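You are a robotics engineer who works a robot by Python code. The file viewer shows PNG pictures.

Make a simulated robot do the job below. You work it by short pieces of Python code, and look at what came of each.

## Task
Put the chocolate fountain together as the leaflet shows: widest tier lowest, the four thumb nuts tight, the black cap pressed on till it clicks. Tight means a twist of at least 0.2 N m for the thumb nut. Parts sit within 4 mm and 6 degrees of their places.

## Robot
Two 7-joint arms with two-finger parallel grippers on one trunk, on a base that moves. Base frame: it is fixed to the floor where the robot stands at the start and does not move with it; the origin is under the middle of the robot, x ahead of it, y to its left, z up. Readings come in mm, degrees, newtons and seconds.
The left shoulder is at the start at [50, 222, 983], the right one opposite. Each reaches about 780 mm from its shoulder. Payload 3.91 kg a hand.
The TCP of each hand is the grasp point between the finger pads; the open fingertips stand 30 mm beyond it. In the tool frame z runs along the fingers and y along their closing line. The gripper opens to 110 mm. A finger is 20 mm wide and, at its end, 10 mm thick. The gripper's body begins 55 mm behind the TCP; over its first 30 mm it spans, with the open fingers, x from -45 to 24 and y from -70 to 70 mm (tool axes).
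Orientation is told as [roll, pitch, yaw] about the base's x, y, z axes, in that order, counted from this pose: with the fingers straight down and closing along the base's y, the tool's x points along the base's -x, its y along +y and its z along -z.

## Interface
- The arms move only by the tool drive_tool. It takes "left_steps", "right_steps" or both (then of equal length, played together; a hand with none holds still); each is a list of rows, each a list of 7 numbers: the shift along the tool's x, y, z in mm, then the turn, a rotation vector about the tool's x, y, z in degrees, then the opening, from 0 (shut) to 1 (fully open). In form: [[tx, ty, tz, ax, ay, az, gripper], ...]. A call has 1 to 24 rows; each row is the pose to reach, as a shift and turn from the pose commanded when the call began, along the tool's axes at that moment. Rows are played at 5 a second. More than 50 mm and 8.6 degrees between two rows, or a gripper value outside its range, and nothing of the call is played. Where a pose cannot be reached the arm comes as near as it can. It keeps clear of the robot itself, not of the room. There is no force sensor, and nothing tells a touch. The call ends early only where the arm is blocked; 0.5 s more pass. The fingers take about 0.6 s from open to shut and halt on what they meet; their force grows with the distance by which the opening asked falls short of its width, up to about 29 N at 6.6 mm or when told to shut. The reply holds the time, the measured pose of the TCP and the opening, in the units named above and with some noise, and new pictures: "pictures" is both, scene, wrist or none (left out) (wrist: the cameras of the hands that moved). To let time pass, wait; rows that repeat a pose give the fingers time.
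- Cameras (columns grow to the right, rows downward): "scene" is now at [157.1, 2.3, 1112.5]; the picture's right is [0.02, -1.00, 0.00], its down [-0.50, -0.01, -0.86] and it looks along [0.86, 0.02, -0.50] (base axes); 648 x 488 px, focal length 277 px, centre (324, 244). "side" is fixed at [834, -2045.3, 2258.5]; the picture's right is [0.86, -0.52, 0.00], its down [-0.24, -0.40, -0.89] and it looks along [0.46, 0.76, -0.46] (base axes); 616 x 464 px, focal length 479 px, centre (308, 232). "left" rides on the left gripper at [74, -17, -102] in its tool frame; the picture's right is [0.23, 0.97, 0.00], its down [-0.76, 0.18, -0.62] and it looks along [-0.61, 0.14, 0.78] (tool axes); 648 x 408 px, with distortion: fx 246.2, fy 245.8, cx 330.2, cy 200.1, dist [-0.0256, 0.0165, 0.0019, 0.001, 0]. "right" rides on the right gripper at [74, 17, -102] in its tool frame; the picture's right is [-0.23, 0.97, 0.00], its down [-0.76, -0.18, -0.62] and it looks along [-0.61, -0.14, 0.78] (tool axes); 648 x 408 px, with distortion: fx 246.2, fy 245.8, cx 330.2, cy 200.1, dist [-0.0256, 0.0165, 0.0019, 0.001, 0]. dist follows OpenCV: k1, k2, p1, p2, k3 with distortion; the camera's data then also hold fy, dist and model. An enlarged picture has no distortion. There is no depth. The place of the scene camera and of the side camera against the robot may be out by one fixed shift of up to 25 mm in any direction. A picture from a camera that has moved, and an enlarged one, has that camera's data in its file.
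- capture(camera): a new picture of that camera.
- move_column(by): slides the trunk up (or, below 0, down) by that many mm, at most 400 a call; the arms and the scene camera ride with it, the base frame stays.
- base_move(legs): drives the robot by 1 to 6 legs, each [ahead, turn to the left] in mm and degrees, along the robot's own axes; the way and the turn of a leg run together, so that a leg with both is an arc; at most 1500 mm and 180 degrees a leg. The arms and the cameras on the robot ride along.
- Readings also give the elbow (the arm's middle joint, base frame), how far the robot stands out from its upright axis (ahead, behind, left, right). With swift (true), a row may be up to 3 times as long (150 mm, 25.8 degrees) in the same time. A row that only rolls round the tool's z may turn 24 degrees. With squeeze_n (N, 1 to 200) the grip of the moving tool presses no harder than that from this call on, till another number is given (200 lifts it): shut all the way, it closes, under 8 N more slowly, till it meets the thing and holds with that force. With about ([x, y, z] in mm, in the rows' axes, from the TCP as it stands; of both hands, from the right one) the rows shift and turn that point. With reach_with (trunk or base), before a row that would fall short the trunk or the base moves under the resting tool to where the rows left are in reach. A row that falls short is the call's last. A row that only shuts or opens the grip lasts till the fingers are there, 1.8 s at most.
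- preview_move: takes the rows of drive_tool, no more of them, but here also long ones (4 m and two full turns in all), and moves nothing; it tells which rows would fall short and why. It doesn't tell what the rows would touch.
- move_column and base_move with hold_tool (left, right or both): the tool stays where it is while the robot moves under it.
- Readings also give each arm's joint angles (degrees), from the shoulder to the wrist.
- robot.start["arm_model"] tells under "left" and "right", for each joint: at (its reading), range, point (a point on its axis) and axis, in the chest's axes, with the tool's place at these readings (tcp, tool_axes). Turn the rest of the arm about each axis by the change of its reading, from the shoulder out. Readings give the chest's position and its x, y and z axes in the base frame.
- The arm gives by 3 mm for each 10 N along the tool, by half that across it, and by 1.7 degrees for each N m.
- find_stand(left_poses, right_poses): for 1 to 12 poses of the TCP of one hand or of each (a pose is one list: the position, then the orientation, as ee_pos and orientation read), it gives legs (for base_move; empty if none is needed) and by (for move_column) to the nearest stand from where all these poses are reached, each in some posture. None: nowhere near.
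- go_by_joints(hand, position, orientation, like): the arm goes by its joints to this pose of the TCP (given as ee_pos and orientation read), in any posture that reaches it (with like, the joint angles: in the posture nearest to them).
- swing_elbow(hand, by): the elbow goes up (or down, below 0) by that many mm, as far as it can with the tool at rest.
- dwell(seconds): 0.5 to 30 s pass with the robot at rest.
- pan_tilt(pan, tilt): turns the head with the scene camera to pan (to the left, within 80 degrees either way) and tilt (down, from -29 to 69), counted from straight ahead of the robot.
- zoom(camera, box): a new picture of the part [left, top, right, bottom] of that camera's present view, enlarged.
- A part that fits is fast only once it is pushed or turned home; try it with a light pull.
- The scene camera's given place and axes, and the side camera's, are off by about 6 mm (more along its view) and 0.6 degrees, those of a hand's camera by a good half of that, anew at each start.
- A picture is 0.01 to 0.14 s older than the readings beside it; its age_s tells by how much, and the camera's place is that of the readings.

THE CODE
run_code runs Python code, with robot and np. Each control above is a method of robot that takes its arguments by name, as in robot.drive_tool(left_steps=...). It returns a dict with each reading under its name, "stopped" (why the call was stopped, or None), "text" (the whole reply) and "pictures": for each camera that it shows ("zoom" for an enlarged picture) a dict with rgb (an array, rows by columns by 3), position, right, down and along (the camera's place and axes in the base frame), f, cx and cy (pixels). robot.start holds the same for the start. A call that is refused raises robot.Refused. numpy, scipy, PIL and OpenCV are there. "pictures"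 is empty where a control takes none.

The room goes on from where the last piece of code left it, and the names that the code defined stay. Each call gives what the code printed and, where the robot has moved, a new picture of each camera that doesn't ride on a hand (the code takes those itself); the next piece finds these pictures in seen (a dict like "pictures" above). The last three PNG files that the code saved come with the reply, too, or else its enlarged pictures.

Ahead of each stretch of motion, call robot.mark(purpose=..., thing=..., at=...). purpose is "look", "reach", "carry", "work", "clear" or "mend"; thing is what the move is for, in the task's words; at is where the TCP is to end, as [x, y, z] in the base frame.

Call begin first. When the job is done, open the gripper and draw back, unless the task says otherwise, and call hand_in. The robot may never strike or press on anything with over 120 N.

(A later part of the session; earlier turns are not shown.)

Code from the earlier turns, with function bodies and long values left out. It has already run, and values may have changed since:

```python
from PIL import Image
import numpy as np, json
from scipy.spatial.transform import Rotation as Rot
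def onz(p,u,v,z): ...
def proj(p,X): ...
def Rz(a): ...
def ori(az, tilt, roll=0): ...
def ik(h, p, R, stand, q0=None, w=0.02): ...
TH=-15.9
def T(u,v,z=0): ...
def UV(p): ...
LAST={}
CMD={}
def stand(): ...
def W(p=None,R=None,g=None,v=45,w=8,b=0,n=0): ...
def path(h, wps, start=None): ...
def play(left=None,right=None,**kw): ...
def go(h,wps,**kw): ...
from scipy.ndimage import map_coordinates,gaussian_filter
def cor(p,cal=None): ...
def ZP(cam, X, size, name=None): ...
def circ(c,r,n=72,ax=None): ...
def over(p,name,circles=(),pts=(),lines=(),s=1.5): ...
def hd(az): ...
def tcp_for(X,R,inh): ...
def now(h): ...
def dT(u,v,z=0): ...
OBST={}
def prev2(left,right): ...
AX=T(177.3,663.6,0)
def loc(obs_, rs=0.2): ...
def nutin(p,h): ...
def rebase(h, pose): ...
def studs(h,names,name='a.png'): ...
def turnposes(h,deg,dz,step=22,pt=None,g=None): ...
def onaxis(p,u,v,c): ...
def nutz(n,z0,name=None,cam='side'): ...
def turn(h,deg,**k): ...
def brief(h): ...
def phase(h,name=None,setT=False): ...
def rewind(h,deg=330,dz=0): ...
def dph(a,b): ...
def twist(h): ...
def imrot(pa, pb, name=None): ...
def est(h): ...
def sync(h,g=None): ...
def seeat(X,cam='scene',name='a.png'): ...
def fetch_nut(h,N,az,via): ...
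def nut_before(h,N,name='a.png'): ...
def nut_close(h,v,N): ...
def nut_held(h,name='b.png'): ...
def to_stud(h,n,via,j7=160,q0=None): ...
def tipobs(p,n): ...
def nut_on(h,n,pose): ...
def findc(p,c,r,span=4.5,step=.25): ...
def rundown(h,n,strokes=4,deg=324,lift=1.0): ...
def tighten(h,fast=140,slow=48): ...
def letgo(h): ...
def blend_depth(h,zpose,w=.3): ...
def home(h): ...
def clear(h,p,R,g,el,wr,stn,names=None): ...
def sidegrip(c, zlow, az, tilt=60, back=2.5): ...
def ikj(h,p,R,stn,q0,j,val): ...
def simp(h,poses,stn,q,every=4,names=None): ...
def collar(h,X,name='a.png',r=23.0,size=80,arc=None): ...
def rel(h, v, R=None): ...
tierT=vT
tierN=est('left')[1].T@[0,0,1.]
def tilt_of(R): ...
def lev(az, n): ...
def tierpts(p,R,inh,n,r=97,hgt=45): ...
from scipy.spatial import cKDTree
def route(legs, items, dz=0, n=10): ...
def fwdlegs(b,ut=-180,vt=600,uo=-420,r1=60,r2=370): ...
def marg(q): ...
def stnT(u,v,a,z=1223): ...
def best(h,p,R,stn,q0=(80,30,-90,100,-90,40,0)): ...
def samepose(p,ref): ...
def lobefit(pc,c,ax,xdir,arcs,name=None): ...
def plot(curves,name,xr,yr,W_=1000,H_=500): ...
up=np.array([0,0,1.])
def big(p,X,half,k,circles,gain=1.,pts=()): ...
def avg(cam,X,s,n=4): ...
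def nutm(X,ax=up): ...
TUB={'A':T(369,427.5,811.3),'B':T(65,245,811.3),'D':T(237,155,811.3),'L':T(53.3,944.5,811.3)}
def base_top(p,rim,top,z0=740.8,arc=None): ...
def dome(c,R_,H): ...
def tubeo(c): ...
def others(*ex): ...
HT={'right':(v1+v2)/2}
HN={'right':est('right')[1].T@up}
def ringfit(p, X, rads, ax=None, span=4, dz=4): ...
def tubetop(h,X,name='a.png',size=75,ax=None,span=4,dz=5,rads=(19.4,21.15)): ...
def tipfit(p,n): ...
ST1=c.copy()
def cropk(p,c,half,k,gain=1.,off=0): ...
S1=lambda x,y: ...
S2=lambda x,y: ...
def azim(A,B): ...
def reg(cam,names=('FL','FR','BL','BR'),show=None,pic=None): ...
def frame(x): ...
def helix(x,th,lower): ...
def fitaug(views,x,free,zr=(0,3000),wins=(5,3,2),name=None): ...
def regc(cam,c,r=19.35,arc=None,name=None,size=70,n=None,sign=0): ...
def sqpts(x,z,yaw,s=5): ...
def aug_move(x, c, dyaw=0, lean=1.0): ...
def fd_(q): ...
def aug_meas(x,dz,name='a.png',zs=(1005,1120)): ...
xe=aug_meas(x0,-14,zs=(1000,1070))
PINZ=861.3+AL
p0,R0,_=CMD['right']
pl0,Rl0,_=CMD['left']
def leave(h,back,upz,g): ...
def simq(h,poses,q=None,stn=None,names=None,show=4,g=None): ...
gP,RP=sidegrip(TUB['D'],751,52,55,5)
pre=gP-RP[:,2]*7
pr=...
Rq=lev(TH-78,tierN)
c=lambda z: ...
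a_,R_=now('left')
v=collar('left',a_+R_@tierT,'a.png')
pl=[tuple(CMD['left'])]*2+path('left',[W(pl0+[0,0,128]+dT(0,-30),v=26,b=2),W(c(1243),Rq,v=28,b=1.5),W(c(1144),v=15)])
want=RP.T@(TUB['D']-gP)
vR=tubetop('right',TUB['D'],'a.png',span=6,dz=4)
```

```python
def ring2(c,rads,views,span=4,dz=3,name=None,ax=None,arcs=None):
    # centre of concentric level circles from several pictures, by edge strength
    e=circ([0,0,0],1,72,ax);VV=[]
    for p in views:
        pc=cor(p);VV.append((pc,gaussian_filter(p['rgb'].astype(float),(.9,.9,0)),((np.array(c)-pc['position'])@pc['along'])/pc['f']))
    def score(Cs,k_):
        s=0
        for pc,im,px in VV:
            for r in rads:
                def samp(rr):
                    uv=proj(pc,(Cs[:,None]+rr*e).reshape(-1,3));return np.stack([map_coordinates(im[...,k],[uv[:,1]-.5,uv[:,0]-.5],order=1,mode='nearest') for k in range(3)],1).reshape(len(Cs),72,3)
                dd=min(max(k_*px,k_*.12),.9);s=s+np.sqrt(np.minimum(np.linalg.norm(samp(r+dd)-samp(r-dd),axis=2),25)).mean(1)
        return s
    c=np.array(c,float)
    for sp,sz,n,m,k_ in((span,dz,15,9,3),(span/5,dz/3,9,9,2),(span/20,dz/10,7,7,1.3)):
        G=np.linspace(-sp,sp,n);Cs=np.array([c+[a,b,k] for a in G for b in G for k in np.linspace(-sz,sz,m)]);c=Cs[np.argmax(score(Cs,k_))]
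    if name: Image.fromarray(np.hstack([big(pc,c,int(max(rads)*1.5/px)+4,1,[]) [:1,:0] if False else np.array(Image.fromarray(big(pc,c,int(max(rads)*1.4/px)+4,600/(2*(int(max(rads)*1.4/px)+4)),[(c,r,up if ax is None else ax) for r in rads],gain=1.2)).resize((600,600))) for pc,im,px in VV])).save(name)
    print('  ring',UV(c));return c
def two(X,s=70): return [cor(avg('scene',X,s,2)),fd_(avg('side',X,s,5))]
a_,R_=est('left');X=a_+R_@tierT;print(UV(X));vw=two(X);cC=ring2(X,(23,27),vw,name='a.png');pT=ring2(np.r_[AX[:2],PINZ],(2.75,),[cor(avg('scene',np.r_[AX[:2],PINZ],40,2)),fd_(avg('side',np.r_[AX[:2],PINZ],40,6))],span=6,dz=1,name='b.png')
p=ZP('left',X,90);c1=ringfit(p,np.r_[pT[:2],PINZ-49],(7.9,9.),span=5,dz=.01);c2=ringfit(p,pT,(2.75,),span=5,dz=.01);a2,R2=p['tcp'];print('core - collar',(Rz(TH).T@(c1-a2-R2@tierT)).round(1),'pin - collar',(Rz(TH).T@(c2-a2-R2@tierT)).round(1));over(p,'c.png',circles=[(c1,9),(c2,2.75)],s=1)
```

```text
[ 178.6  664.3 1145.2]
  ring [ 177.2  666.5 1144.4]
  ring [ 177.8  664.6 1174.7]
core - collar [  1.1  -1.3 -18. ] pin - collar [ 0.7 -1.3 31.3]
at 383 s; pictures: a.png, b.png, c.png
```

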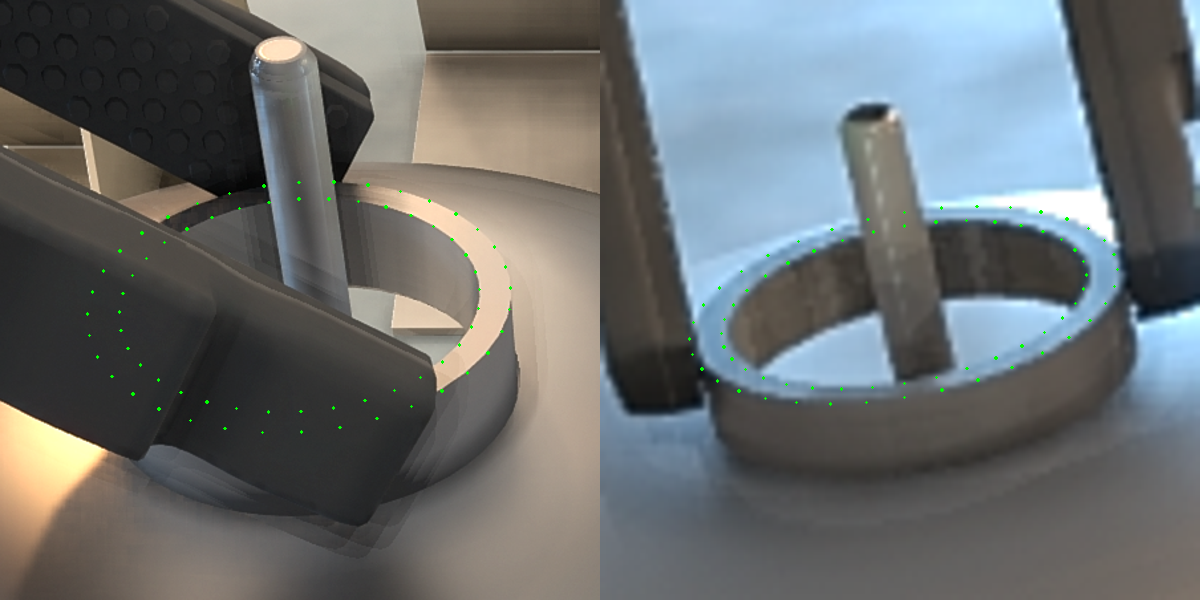

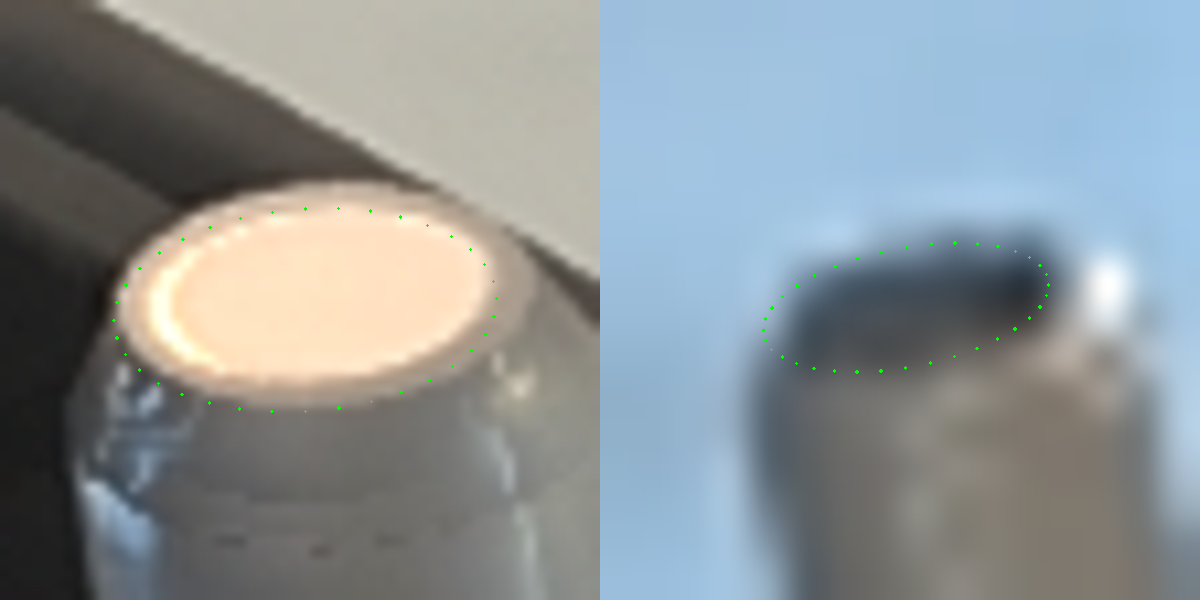

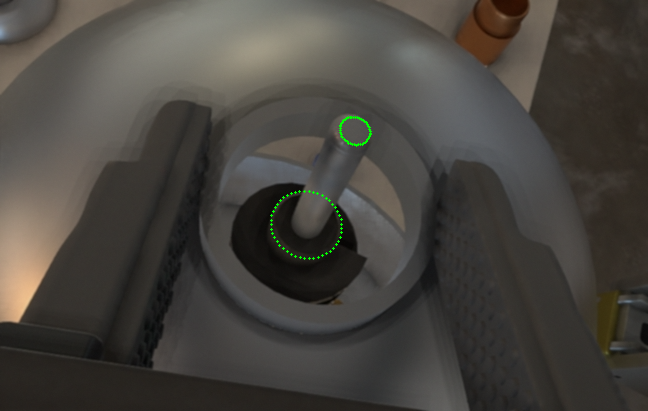

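```python
pL=CMD['left'][0]+np.r_[(T(177.3,664.4)-cC)[:2],0];dz=cC[2]-968
pl=path('left',[W(pL-[0,0,14],v=14,b=.5),W(pL-[0,0,dz-14],v=21,b=.5),W(pL-[0,0,dz],v=10)])
p_,R_,g=CMD['right'];p2=p_+R_@(vR-want);pr=[(p2,R_,.62),(p2,R_,.56),(p2,R_,0)]
play(left=pl,right=pr);brief('left');brief('right');print(LAST['left_width'],LAST['right_width'])
a_,R_=now('right');HT['right']=tubetop('right',a_+R_@want,'c.png',span=3,dz=3);HN['right']=est('right')[1].T@up
a_,R_=now('left');v=collar('left',a_+R_@tierT,'b.png');X=a_+R_@tierT;print(UV(X));cC=ring2(X,(23,26.9),two(X),name='a.png')
```

```text
left q [77.0, 59.5, -102.0, 120.4, -74.2, 23.0, -40.0] dev [ 0.7  0.4 -0.3] [-0.3  0.5  1.2] twist [-0.06  0.19 -0.08] [-0.1  0.3 -0.1] chest [619.0, 171.5, 1220.9] t 385.5
  right q [48.5, 59.9, -110.4, 43.3, 18.0, 57.8, -134.2] dev [-1.7 -0.2 -0.1] [-1.5  0.  -0.1] twist [ 0.02  0.14 -0.05] [-0.1  0.  -0.2] chest [619.0, 171.5, 1220.9] t 385.5
52.9 50.1
  top [235.8 156.7 812.7] in hand [36.51  0.24 -8.51]
  collar [178.  661.9 967.4] r 23.08 0.038 in hand [-3.85  0.02 22.52]
[178.  662.  967.4]
  ring [177.2 663.8 967.8]
at 385 s; pictures: scene, side, c.png, b.png, a.png
```

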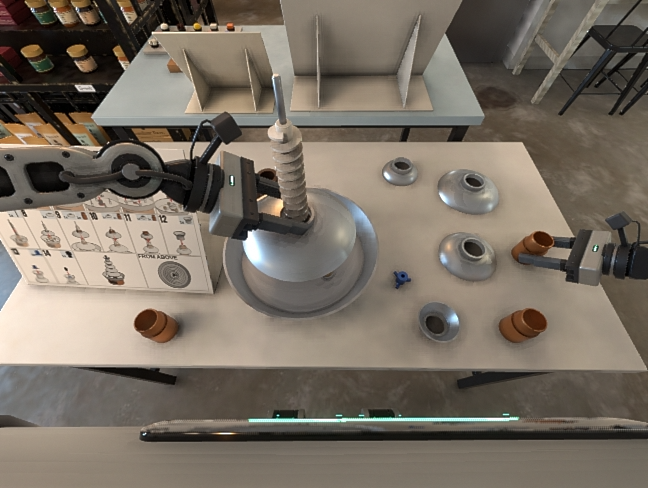

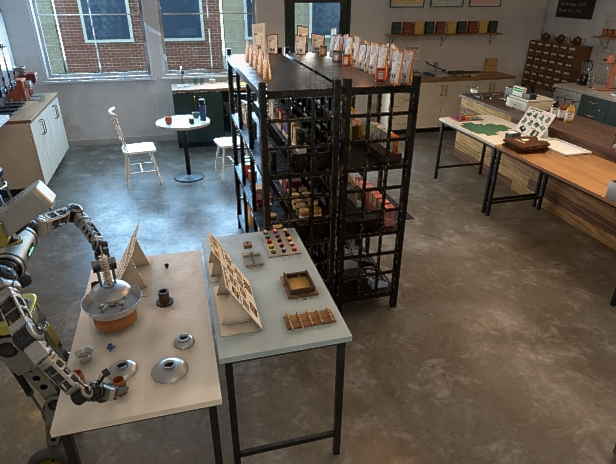

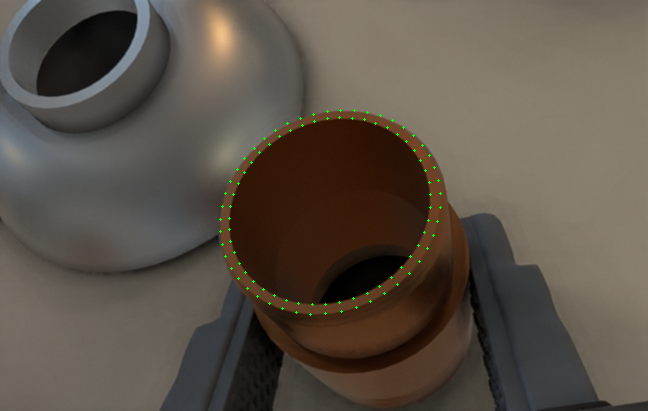

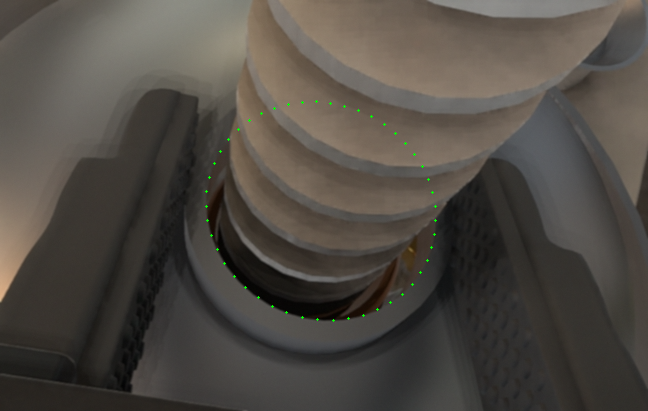

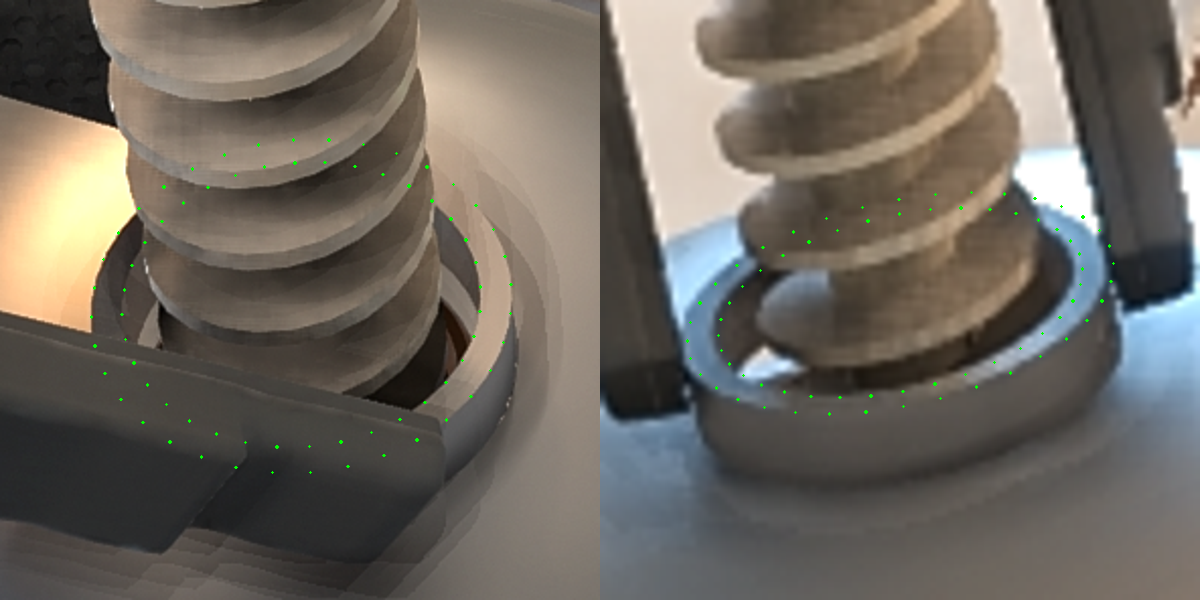

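```python
pL=CMD['left'][0]+np.r_[(ST1-cC)[:2],0];dz=cC[2]-(ST1[2]-26+12)
pl=path('left',[W(pL-[0,0,3],v=3,b=.5),W(pL-[0,0,10],v=3.5,b=.5),W(pL-[0,0,dz+1.5],v=6)])
p0=CMD['right'][0].copy();pr=path('right',[W(p0+[0,0,20],v=11,b=.5),W(p0+[0,0,110]+dT(0,10),lev(TH+56,HN['right']),v=30,b=1.5),W(p0+[0,0,190]+dT(-4,65),lev(TH+60,HN['right']),v=36)]);OBST.pop('tubeD');simq('right',pr,g=.46,show=0);print(len(pl))
play(left=pl,right=pr);brief('left');brief('right')
a_,R_=now('left');v=collar('left',a_+R_@tierT,'b.png');X=a_+R_@tierT;print(UV(X));cC=ring2(X,(23,26.9),two(X),name='a.png')
```

```text
n 8 end [  82   88 -110   90  -24   48  -97] el [-109.   77. 1210.] err 0 step 7.0 margin 33.0 min j6 48.0 clear (46, 't3', 'f2', 0)
7
  left q [72.0, 58.2, -102.2, 117.5, -73.8, 20.4, -45.0] dev [-0.7  1.8  2. ] [ 0.2 -0.1  3.4] twist [-0.24  0.08 -0.01] [-0.2  0.  -0. ] chest [619.0, 171.2, 1220.9] t 387.5
  right q [85.8, 87.1, -113.2, 89.9, -24.5, 47.7, -96.5] dev [-0.3 -2.3 -0.7] [ 0.9 -2.7  0.4] twist [ 0.03  0.51 -0.2 ] [-0.2  0.4 -0.2] chest [619.0, 171.2, 1220.9] t 387.5
  collar [175.9 663.8 937.6] r 22.86 0.099 in hand [-4.79  0.1  23.34]
[175.9 663.4 937.6]
  ring [176.5 663.9 938.7]
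at 388 s; pictures: scene, side, b.png, a.png
```

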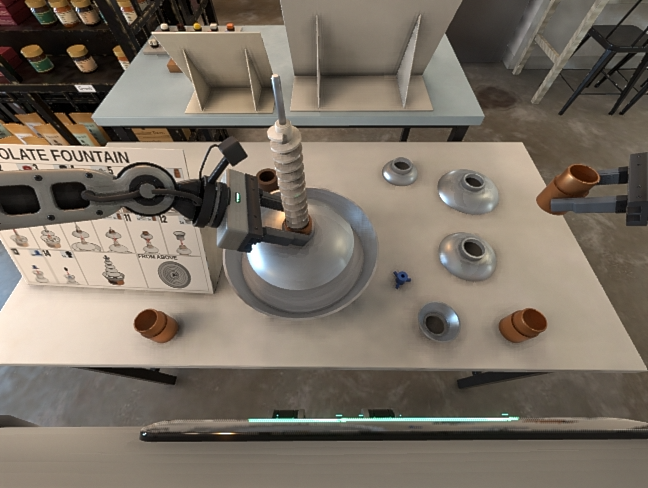

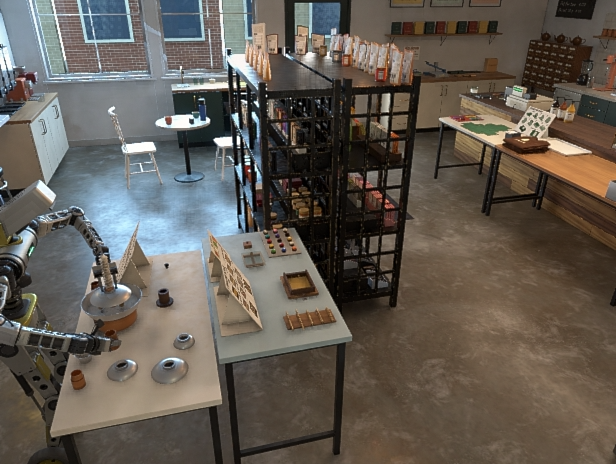

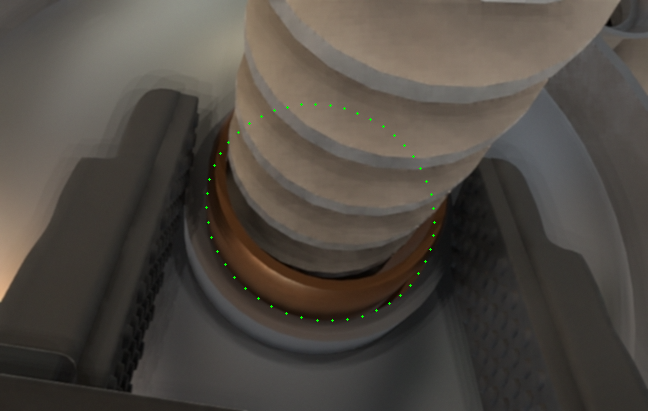

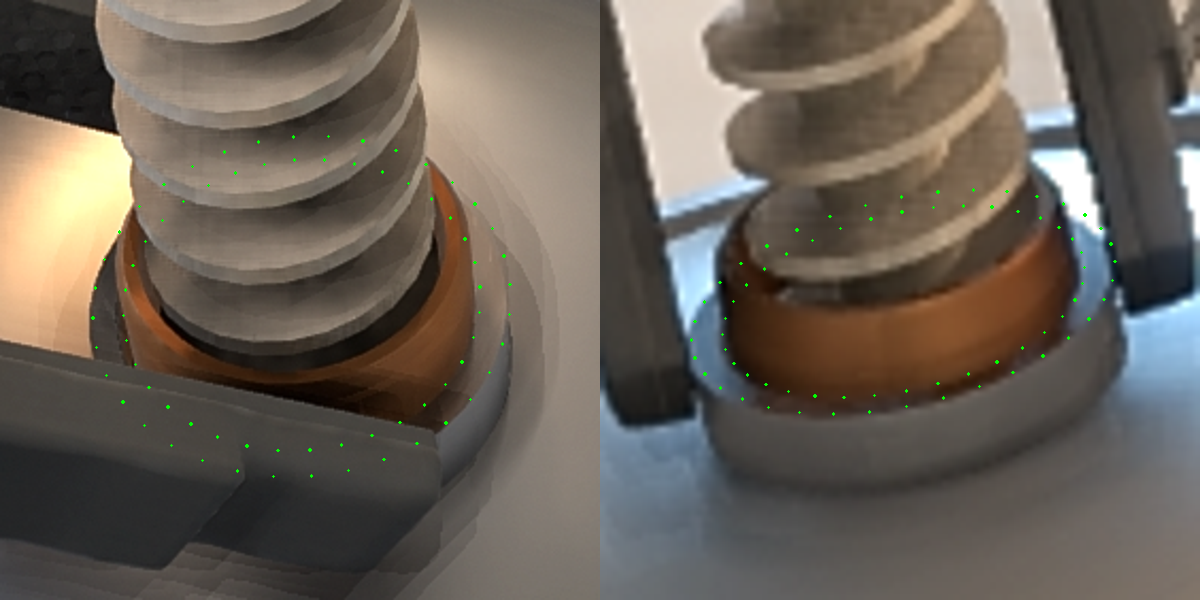

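```python
OBST['tier1']=dome(np.r_[AX[:2],937.5],95,43.5);sync('left');sync('right')
BIAS={'right':dT(0,2.1,0),'left':dT(-.8,1.8,0)}
def over_pin(h,H,ztop,az,via,clr=16,v=15):
    # H: height of the held part; ends with its top at ztop on the axis
    Rq=lev(TH+az,HN[h]);c=lambda z:tcp_for(np.r_[pT[:2],z],Rq,HT[h])-BIAS[h];zh=PINZ+clr+H;p0,R0,_=CMD[h];a0=np.degrees(np.arctan2(R0[1,2],R0[0,2]))-TH
    d=np.r_[(T(*via)-AX)[:2],0];d/=np.linalg.norm(d)
    return [W(c(zh)+np.r_[(T(*via)-AX)[:2],-6],lev(TH+a0+(az-a0)*.8,HN[h]),v=44,b=2),W(c(zh+8)+d*50,Rq,v=36,b=1),W(c(zh+8),v=22,b=1),W(c(ztop),v=v)]
pr=path('right',over_pin('right',71,1199,76,(200,500)));qr=simq('right',pr,g=.46,names=others('aug'),show=3)
print([(UV(p+R@HT['right']).round()).tolist() for p,R,g in pr]);print(min(round(cKDTree(OBST['aug']).query(tubeo(p+R@HT['right']))[0].min()) for p,R,g in pr))
pl0,Rl0,_=CMD['left']
for az in(-45,-60,-75):
    gL,RL=sidegrip(TUB['L'],751,az,55,5);preL=gL-RL[:,2]*7
    pl=[(pl0,Rl0,.68)]+path('left',[W(leave('left',45,28,0),v=20,b=1),W(T(70,880,975),ori(TH+(az-78)/2,55,180),.7,v=42,b=2),W(gL-RL[:,2]*55+[0,0,50],RL,v=40,b=1.5),W(preL,v=26)],start=(pl0,Rl0,.68))
    print('==',az);simq('left',pl,names=others('tier1','stack','aug','tubeL'),show=3);simq('left',pl,names=['tubeL'],show=0);simq('left',pl[2:],names=['tier1','stack','aug'],show=0)
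```

```text
0 [  89   90 -110   98  -32   46  -86] 0.0 [-118.   76. 1213.]
    3 [  97   89 -102  116  -49   46  -57] 0.0 [-112.   76. 1220.]
    6 [108  77 -96 123 -55  47 -31] 0.0 [ -55.   90. 1246.]
    9 [116  58 -95 123 -60  43 -11] 0.0 [  16.  134. 1294.]
    12 [120  41 -98 120 -68  35   4] 0.0 [  64.  197. 1338.]
    15 [ 120   36 -103  121  -76   29   12] 0.0 [  76.  217. 1344.]
    18 [ 118   35 -109  123  -87   23   18] 0.0 [  84.  220. 1333.]
  n 19 end [ 118   35 -109  123  -87   23   18] el [  84.  220. 1333.] err 0 step 10.5 margin 21.0 min j6 23.0 clear (187, 'stack', 'f1', 18)
[[229.0, 254.0, 1032.0], [226.0, 286.0, 1062.0], [222.0, 319.0, 1092.0], [218.0, 351.0, 1121.0], [214.0, 384.0, 1151.0], [211.0, 416.0, 1180.0], [207.0, 449.0, 1210.0], [203.0, 482.0, 1235.0], [199.0, 516.0, 1253.0], [194.0, 550.0, 1262.0], [189.0, 586.0, 1266.0], [184.0, 616.0, 1269.0], [181.0, 640.0, 1270.0], [179.0, 657.0, 1266.0], [178.0, 662.0, 1256.0], [178.0, 662.0, 1242.0], [178.0, 662.0, 1228.0], [178.0, 662.0, 1213.0], [178.0, 662.0, 1199.0]]
10
== -45
    0 [  72   58 -102  118  -74   21  -45] 0.0 [   2. 1063. 1164.]
    3 [ 71  72 -97 123 -63  27 -57] 0.0 [ -60. 1097. 1182.]
    6 [  68   98 -103  130  -44   26  -84] 0.0 [-186. 1114. 1225.]
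    9 [  81  111 -128  121  -26   30 -113] 0.0 [-258. 1097. 1224.]
    12 [  80  101 -146  105   20   33 -158] 0.0 [-211. 1111. 1213.]
    15 [ -22   80  -47   95   29   32 -167] 0.0 [-175. 1107. 1156.]
  n 16 end [ -22   80  -47   95   29   32 -167] el [-175. 1107. 1156.] err 0.8 step 101.0 margin 1.0 min j6 21.0 clear (43, 'leaflet', 'f2', 15)
  n 16 end [ -22   80  -47   95   29   32 -167] el [-175. 1107. 1156.] err 0.8 step 101.0 margin 1.0 min j6 21.0 clear (13, 'tubeL', 'f1', 15)
  n 14 end [ -22   80  -47   95   29   32 -167] el [-175. 1107. 1156.] err 0.8 step 101.0 margin 1.0 min j6 26.0 clear (23, 'aug', 'f2', 0)
== -60
    0 [  72   58 -102  118  -74   21  -45] 0.0 [   2. 1063. 1164.]
    3 [ 71  72 -97 123 -62  28 -58] 0.0 [ -58. 1096. 1182.]
    6 [  67   96 -101  127  -42   32  -88] 0.0 [-177. 1114. 1223.]
    9 [  71  105 -117  115  -23   39 -118] 0.0 [-221. 1108. 1231.]
    12 [  75   95 -138   97    3   43 -147] 0.0 [-179. 1114. 1210.]
    15 [  61   77 -137   87   31   44 -168] 0.0 [-102. 1105. 1170.]
  n 16 end [  61   77 -137   87   31   44 -168] el [-102. 1105. 1170.] err 0 step 11.0 margin 4.0 min j6 21.0 clear (35, 'leaflet', 'f2', 15)
  n 16 end [  61   77 -137   87   31   44 -168] el [-102. 1105. 1170.] err 0 step 11.0 margin 4.0 min j6 21.0 clear (13, 'tubeL', 'f1', 15)
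  n 14 end [  61   77 -137   87   31   44 -168] el [-102. 1105. 1170.] err 0 step 11.0 margin 4.0 min j6 26.0 clear (23, 'aug', 'f2', 0)
== -75
    0 [  72   58 -102  118  -74   21  -45] 0.0 [   2. 1063. 1164.]
    3 [ 70  72 -97 122 -61  28 -59] 0.0 [ -58. 1096. 1181.]
    6 [ 66  94 -98 124 -41  38 -91] 0.0 [-166. 1115. 1219.]
    9 [  65   99 -109  109  -26   49 -119] 0.0 [-192. 1113. 1227.]
    12 [  59   88 -118   88   -8   54 -142] 0.0 [-146. 1115. 1200.]
    15 [  50   76 -118   80    4   51 -153] 0.0 [-101. 1102. 1156.]
  n 16 end [  50   76 -118   80    4   51 -153] el [-101. 1102. 1156.] err 0 step 11.0 margin 19.0 min j6 21.0 clear (30, 'leaflet', 'f2', 15)
  n 16 end [  50   76 -118   80    4   51 -153] el [-101. 1102. 1156.] err 0 step 11.0 margin 19.0 min j6 21.0 clear (13, 'tubeL', 'f1', 14)
  n 14 end [  50   76 -118   80    4   51 -153] el [-101. 1102. 1156.] err 0 step 11.0 margin 19.0 min j6 26.0 clear (23, 'aug', 'f2', 0)
at 388 s; pictures: none, as the robot has not moved
```

```python
pr=path('right',over_pin('right',71,1196,78,(200,500)));qr=simq('right',pr,g=.46,names=others('aug'),show=0)
simq('right',[(pr[-1][0]-[0,0,k],pr[-1][1],.46) for k in range(20,200,20)],qr,names=others('aug','stack'),show=0)
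for i,((a,A,ga),(b,B,g)) in enumerate(zip(pl+[pl[-1]]*5,pr)): print(round(np.linalg.norm(a-b)),end=' ')
if prev2(pl,pr):
    robot.mark(purpose='carry',thing='copper tube',at=(pr[-1][0]-[0,0,188]).round().tolist());play(left=pl,right=pr);brief('left');brief('right')
    wantL=RL.T@(TUB['L']-gL);vL=tubetop('left',TUB['L'],'c.png',span=6,dz=4);print(wantL)
    a_,R_=now('right');X=a_+R_@HT['right'];hv=ZP('right',X,70);vw=two(X-[0,0,20],100);Image.fromarray(np.hstack([hv['rgb'],vw[0]['rgb'][40:451]])).save('a.png');Image.fromarray(big(vw[1],X-[0,0,20],80,5,[])).save('b.png')
```

```text
n 19 end [ 117   36 -108  122  -82   23   11] el [  86.  220. 1329.] err 0 step 10.5 margin 22.0 min j6 23.0 clear (184, 'stack', 'f1', 18)
  n 9 end [  84   34 -110  117 -131   19   30] el [ 111.  226. 1187.] err 0 step 8.0 margin 21.0 min j6 19.0 clear (18, 'tier1', 'f1', 8)
442 429 418 417 429 447 467 487 505 521 536 547 552 549 546 545 533 522 510 every row is in reach
  left q [49.3, 75.9, -117.9, 79.6, 3.7, 50.5, -152.6] dev [-0.   1.3  0.1] [-0.8  0.9 -0.2] twist [ 0.27 -0.03 -0.17] [ 0.4  0.2 -0.2] chest [619.0, 171.6, 1221.3] t 391.8
  right q [118.4, 35.3, -110.4, 123.0, -82.1, 20.5, 11.8] dev [-4.   1.7 -0.3] [-3.7  0.   0.7] twist [ 0.35 -0.15  0.28] [ 0.2 -0.2  0.2] chest [619.0, 171.6, 1221.3] t 391.8
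  top [ 54.2 945.6 812.3] in hand [38.16 -0.09 -1.18]
[36.52698609 -0.         -8.68241933]
at 392 s; pictures: scene, side, c.png, a.png, b.png
```

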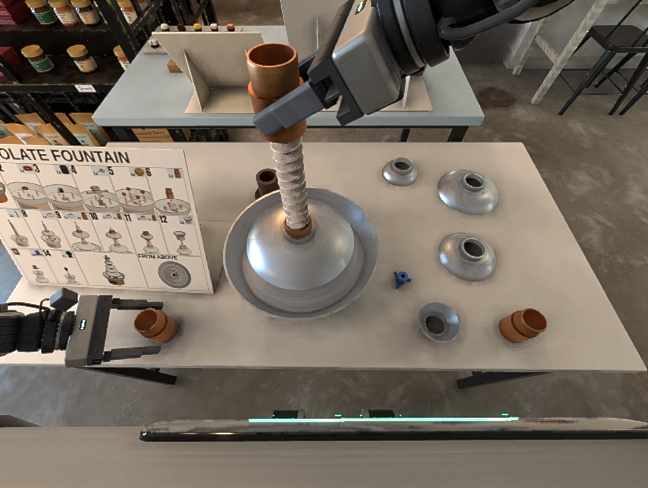

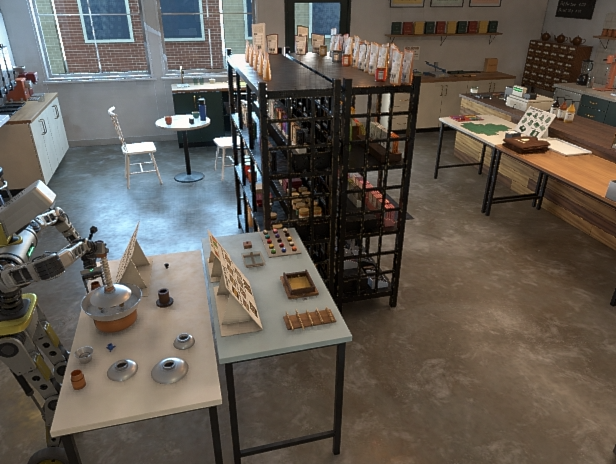

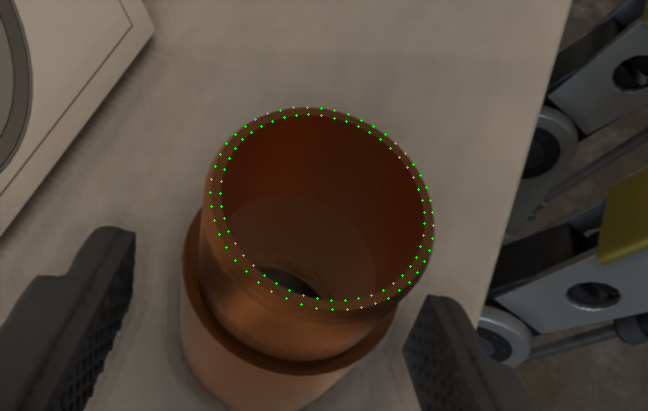

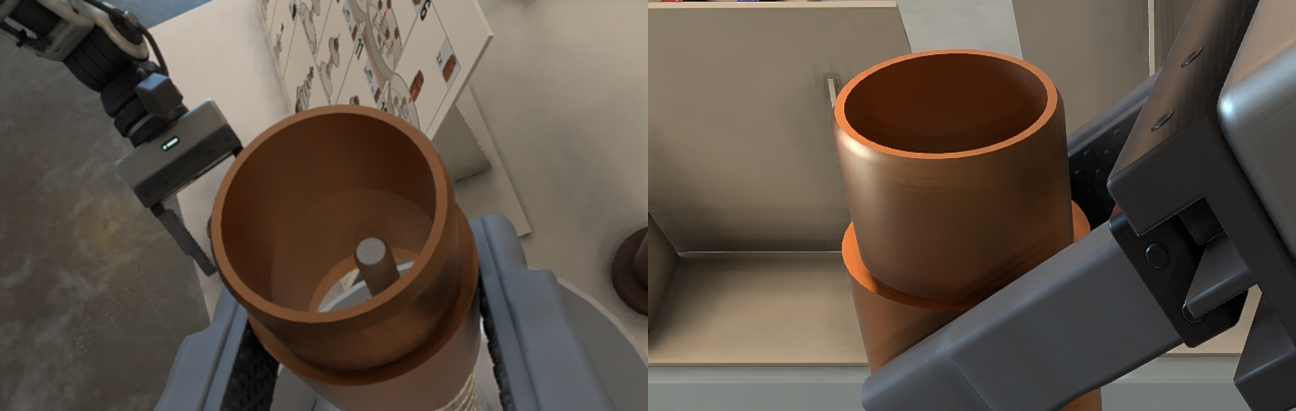

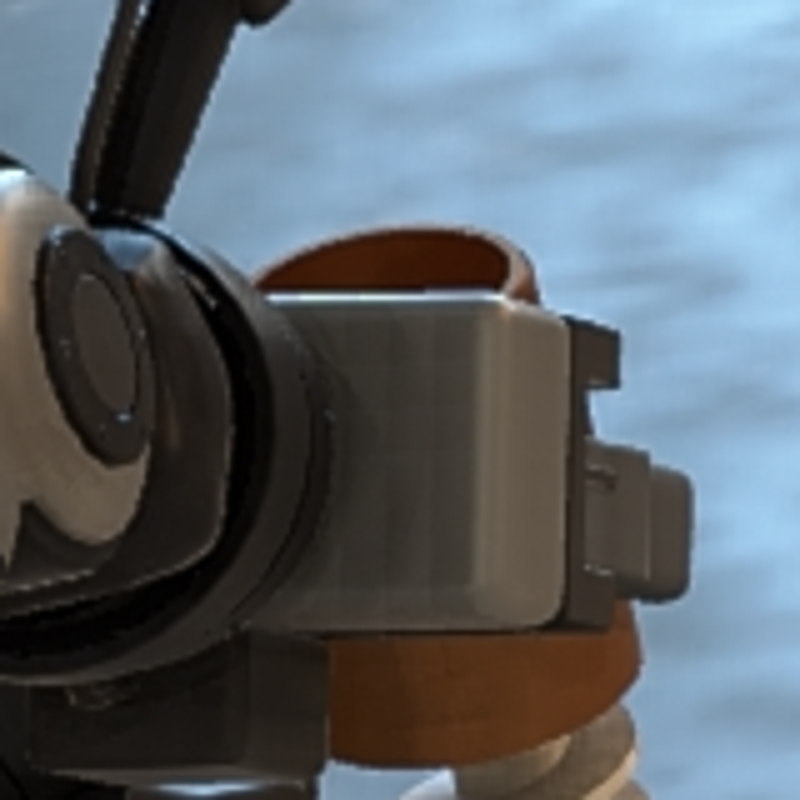

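```python
def aug_now(zhi,zlo=965,x=None,name=None):
    x=(xe if x is None else x).copy();x[2]=861.3
    V=[(cor(avg('scene',np.r_[AX[:2],z],80,2)),(max(z-70,zlo),min(z+70,zhi))) for z in np.linspace(zlo+40,zhi-40,2)]+[(fd_(avg('side',np.r_[AX[:2],1050],330,6)),(zlo,zhi))]
    x=fitaug(V,x,[0,1,2,3,4],wins=(8,5,3,2),name=name);o,Q=frame(x);return x,(lambda z:o+Q[:,2]*(z-o[2])/Q[2,2])
def held_tube(h,name='a.png',pin=True):
    a_,R_=now(h);X=a_+R_@HT[h];ax=R_@HN[h];v=tubetop(h,X,'c.png',ax=ax,span=1.5,dz=1.5)
    vw=two(X-[0,0,30],110);c=ring2(X+BIAS[h],(19.4,21.15),vw,name=name,ax=ax);return c,ax,vw,v
cT,ax,vw,v=held_tube('right');xn,axis=aug_now(1100);print('hand',UV(now('right')[0]+now('right')[1]@HT['right']),'axis',(Rz(TH).T@ax).round(4),'auger at 1120',UV(axis(1120)),'pin',UV(axis(PINZ)))
cs=[(cT-ax*26,25.9,ax),(cT-ax*71,25.9,ax),(cT,19.4,ax)]
Image.fromarray(np.hstack([big(vw[0],cT-ax*40,230,1.5,cs),big(vw[1],cT-ax*40,69,5,cs)])).save('b.png')
a2,R2=hv['tcp'];P=onz(cor(hv),371,251,(a2+R2@HT['right'])[2]-(cT[2]-PINZ));print('pin - top (hand cam)',(Rz(TH).T@(P-a2-R2@HT['right'])).round(2),'by scene',(Rz(TH).T@(axis(PINZ)-cT)).round(2))
```

```text
top [ 173.2  662.8 1195.9] in hand [36.64  0.05 -8.62]
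  ring [ 174.4  665.2 1194.4]
  aug [177.81 664.07 861.51  -0.26   0.48  18.39  15.     3.5   18.31   0.  ] med 0.05 [169, 153, 156]
hand [ 173.3  662.8 1195.8] axis [-0.0007 -0.0067  1.    ] auger at 1120 [ 177.6  664.5 1120. ] pin [ 177.5  664.6 1174.8]
pin - top (hand cam) [  4.33  -0.55 -19.55] by scene [  3.14  -0.59 -19.55]
at 392 s; pictures: c.png, a.png, b.png
```

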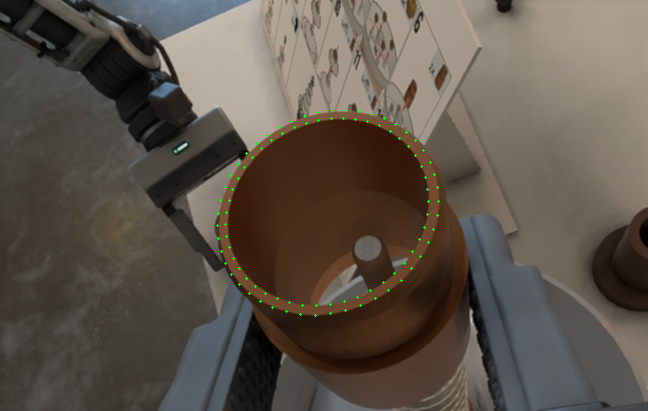

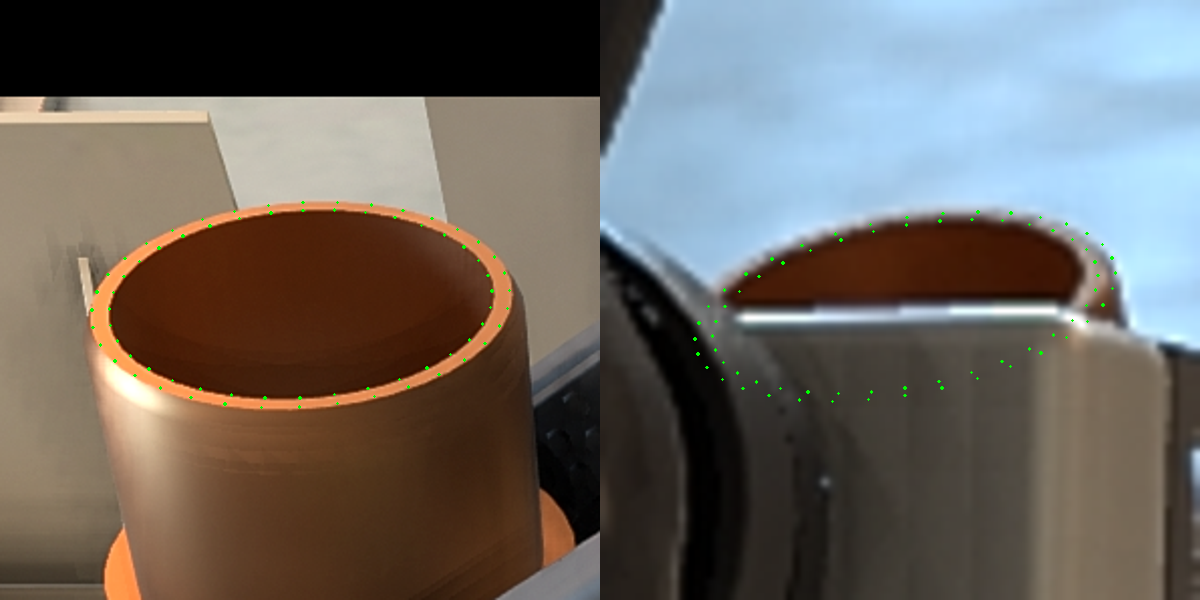

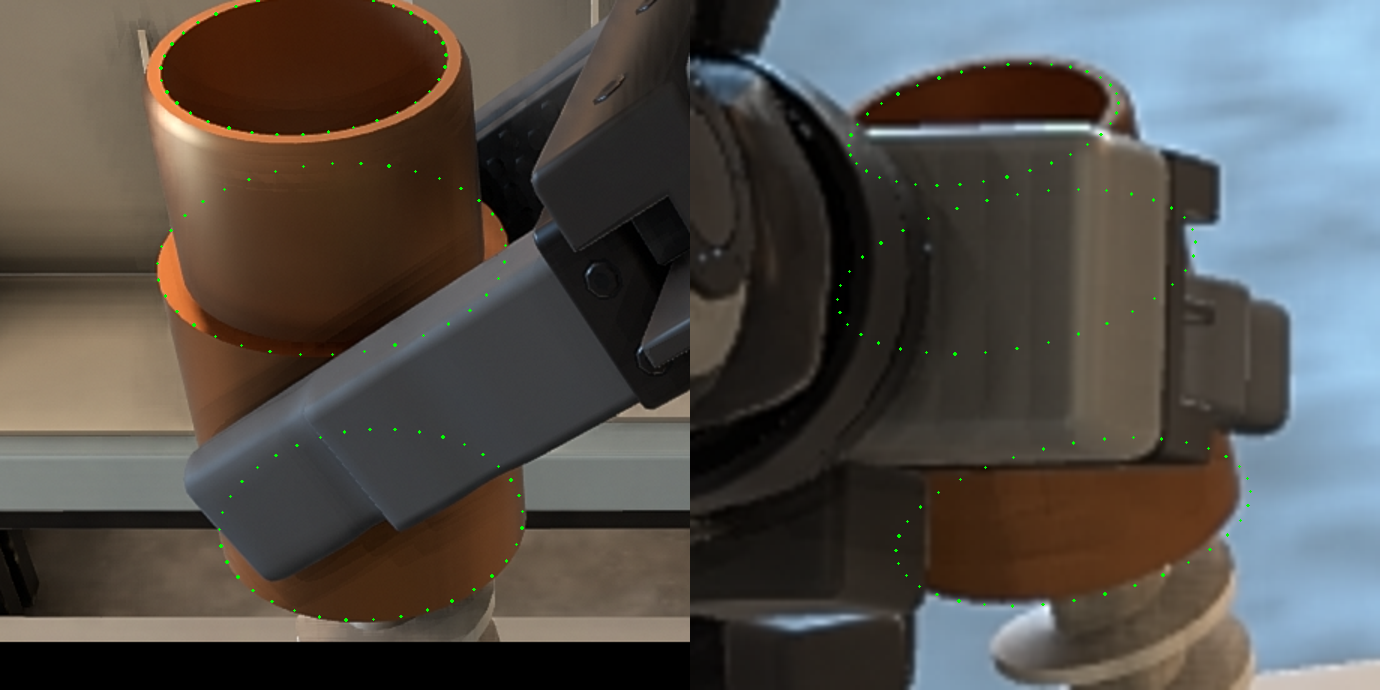

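```python
def shift_part(h,d,ax,below):
    # shift the held part by d at the point 'below' its top, and stand it upright
    p,R,g=CMD[h];Rc=Rot.align_vectors([up],[ax])[0].as_matrix();X=p+R@HT[h]-ax*below;return X+d+Rc@(p-X),Rc@R
p1,R1=shift_part('right',dT(4.45,-1.0),ax,57);dz=cT[2]-1181.5
pr=path('right',[W(p1-[0,0,1],R1,v=5),W(p1-[0,0,dz],v=6)])
p_,R_,g=CMD['left'];p2=p_+R_@(vL-wantL);pl=[(p2,R_,.62),(p2,R_,.56),(p2,R_,0)]
play(left=pl,right=pr);brief('right');print(LAST['left_width'])
a_,R_=now('left');HT['left']=tubetop('left',a_+R_@wantL,'c.png',span=3,dz=3);HN['left']=est('left')[1].T@up
def pin_rel(h,name='a.png',rads=(19.4,21.15),dzs=0):
    # pin top against the held part's top, from the hand and scene cameras
    a_,R_=now(h);X=a_+R_@HT[h];ax=R_@HN[h];A=np.zeros((3,3));b=np.zeros(3);ims=[]
    for cam in(h,'scene'):
        p=avg(cam,X,60,2);X0=X if cam==h else X+BIAS[h]
        c=ringfit(p,X0,rads,ax,span=1.5 if cam==h else 3,dz=.01);g0=np.r_[c[:2],c[2]+PINZ-X[2]+dzs];c2=ringfit(p,g0,(2.45,2.9),span=3,dz=.01)
        d=c2-cor(p)['position'];d/=np.linalg.norm(d);M=np.eye(3)-np.outer(d,d);A+=M;b+=M@(c2-c);ims.append(np.array(Image.fromarray(big(p,c,190,1.5,[(c,r,ax) for r in rads]+[(c2,2.45)]))))
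    D=np.linalg.solve(A,b);Image.fromarray(np.hstack(ims)).save(name);print('  pin - top',(Rz(TH).T@D).round(2),'by reading dz',round(PINZ-X[2],1),'axis',(Rz(TH).T@ax).round(4));return D,ax
D,ax=pin_rel('right')
```

```text
right q [117.7, 34.6, -112.4, 122.1, -82.8, 19.1, 10.9] dev [-3.6  0.8  1.5] [-2.2  0.9  0.7] twist [ 0.13 -0.09  0.18] [ 0.2 -0.3  0.2] chest [618.5, 170.5, 1224.6] t 393.0
51.2
  top [ 54.5 945.8 812. ] in hand [35.6   0.01 -9.04]
  pin - top [-1.38  0.73 -8.19] by reading dz -9.8 axis [-0.0001  0.004   1.    ]
at 393 s; pictures: scene, side, c.png, a.png
```

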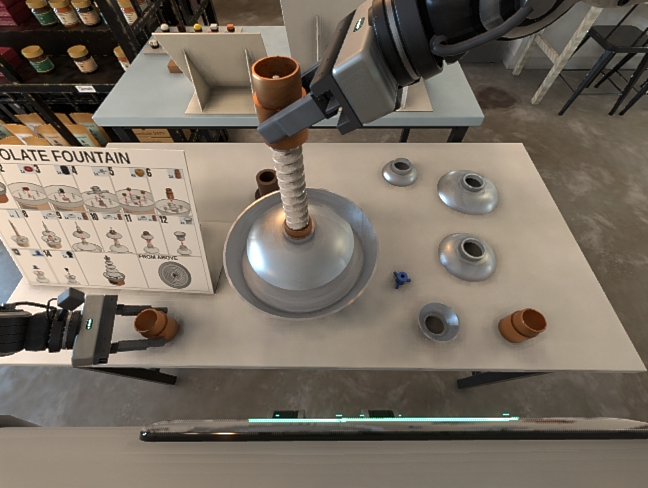

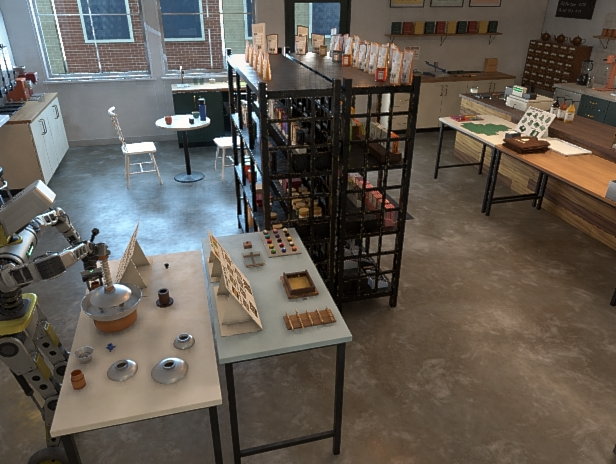

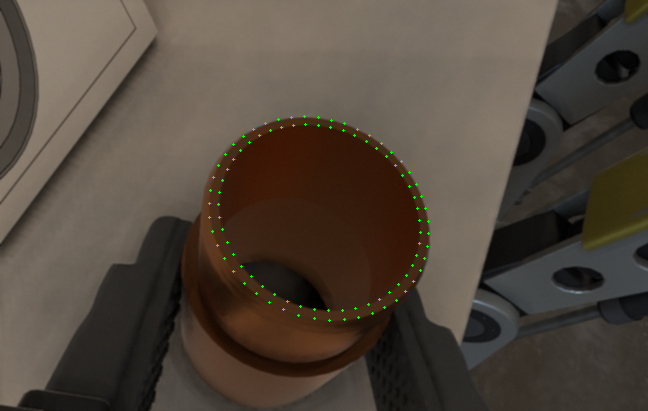

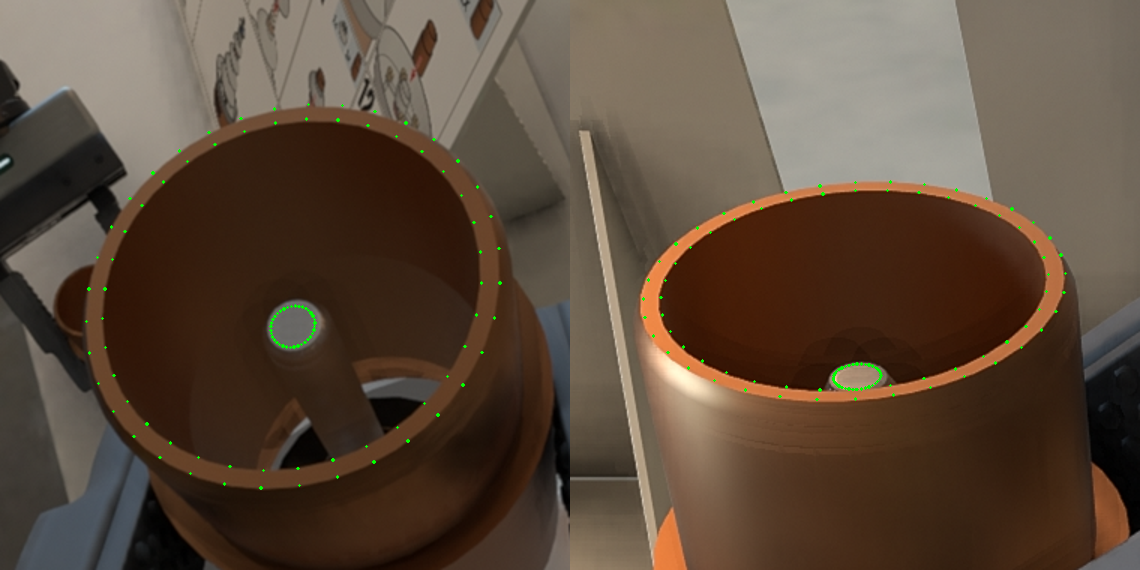

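```python
p1,R1=shift_part('right',np.r_[(D+ax*57)[:2],0]+dT(0,-.1),ax,57)
go('right',[W(p1-[0,0,1.5],R1,v=3),W(p1-[0,0,12],v=3.5,b=.5),W(p1-[0,0,26],v=5)]);brief('right')
a_,R_=now('right');X=a_+R_@HT['right'];v=tubetop('right',X,'c.png',ax=R_@HN['right'],span=2,dz=2);print(HT['right'].round(2),LAST['right_width']);D,ax=pin_rel('right')
```

```text
right q [116.1, 33.2, -116.0, 122.7, -93.4, 15.6, 18.9] dev [-2.5  1.6  1. ] [-2.6  0.9  1.5] twist [-0.09 -0.08  0.22] [-0.  -0.2  0.3] chest [618.6, 170.5, 1224.6] t 394.8
  top [ 178.1  664.  1157.4] in hand [36.25  0.29 -7.6 ]
[36.51  0.24 -8.51] 50.1
  pin - top [ 0.28 -0.93 17.53] by reading dz 16.6 axis [-0.0009  0.0037  1.    ]
at 395 s; pictures: scene, side, c.png, a.png
```

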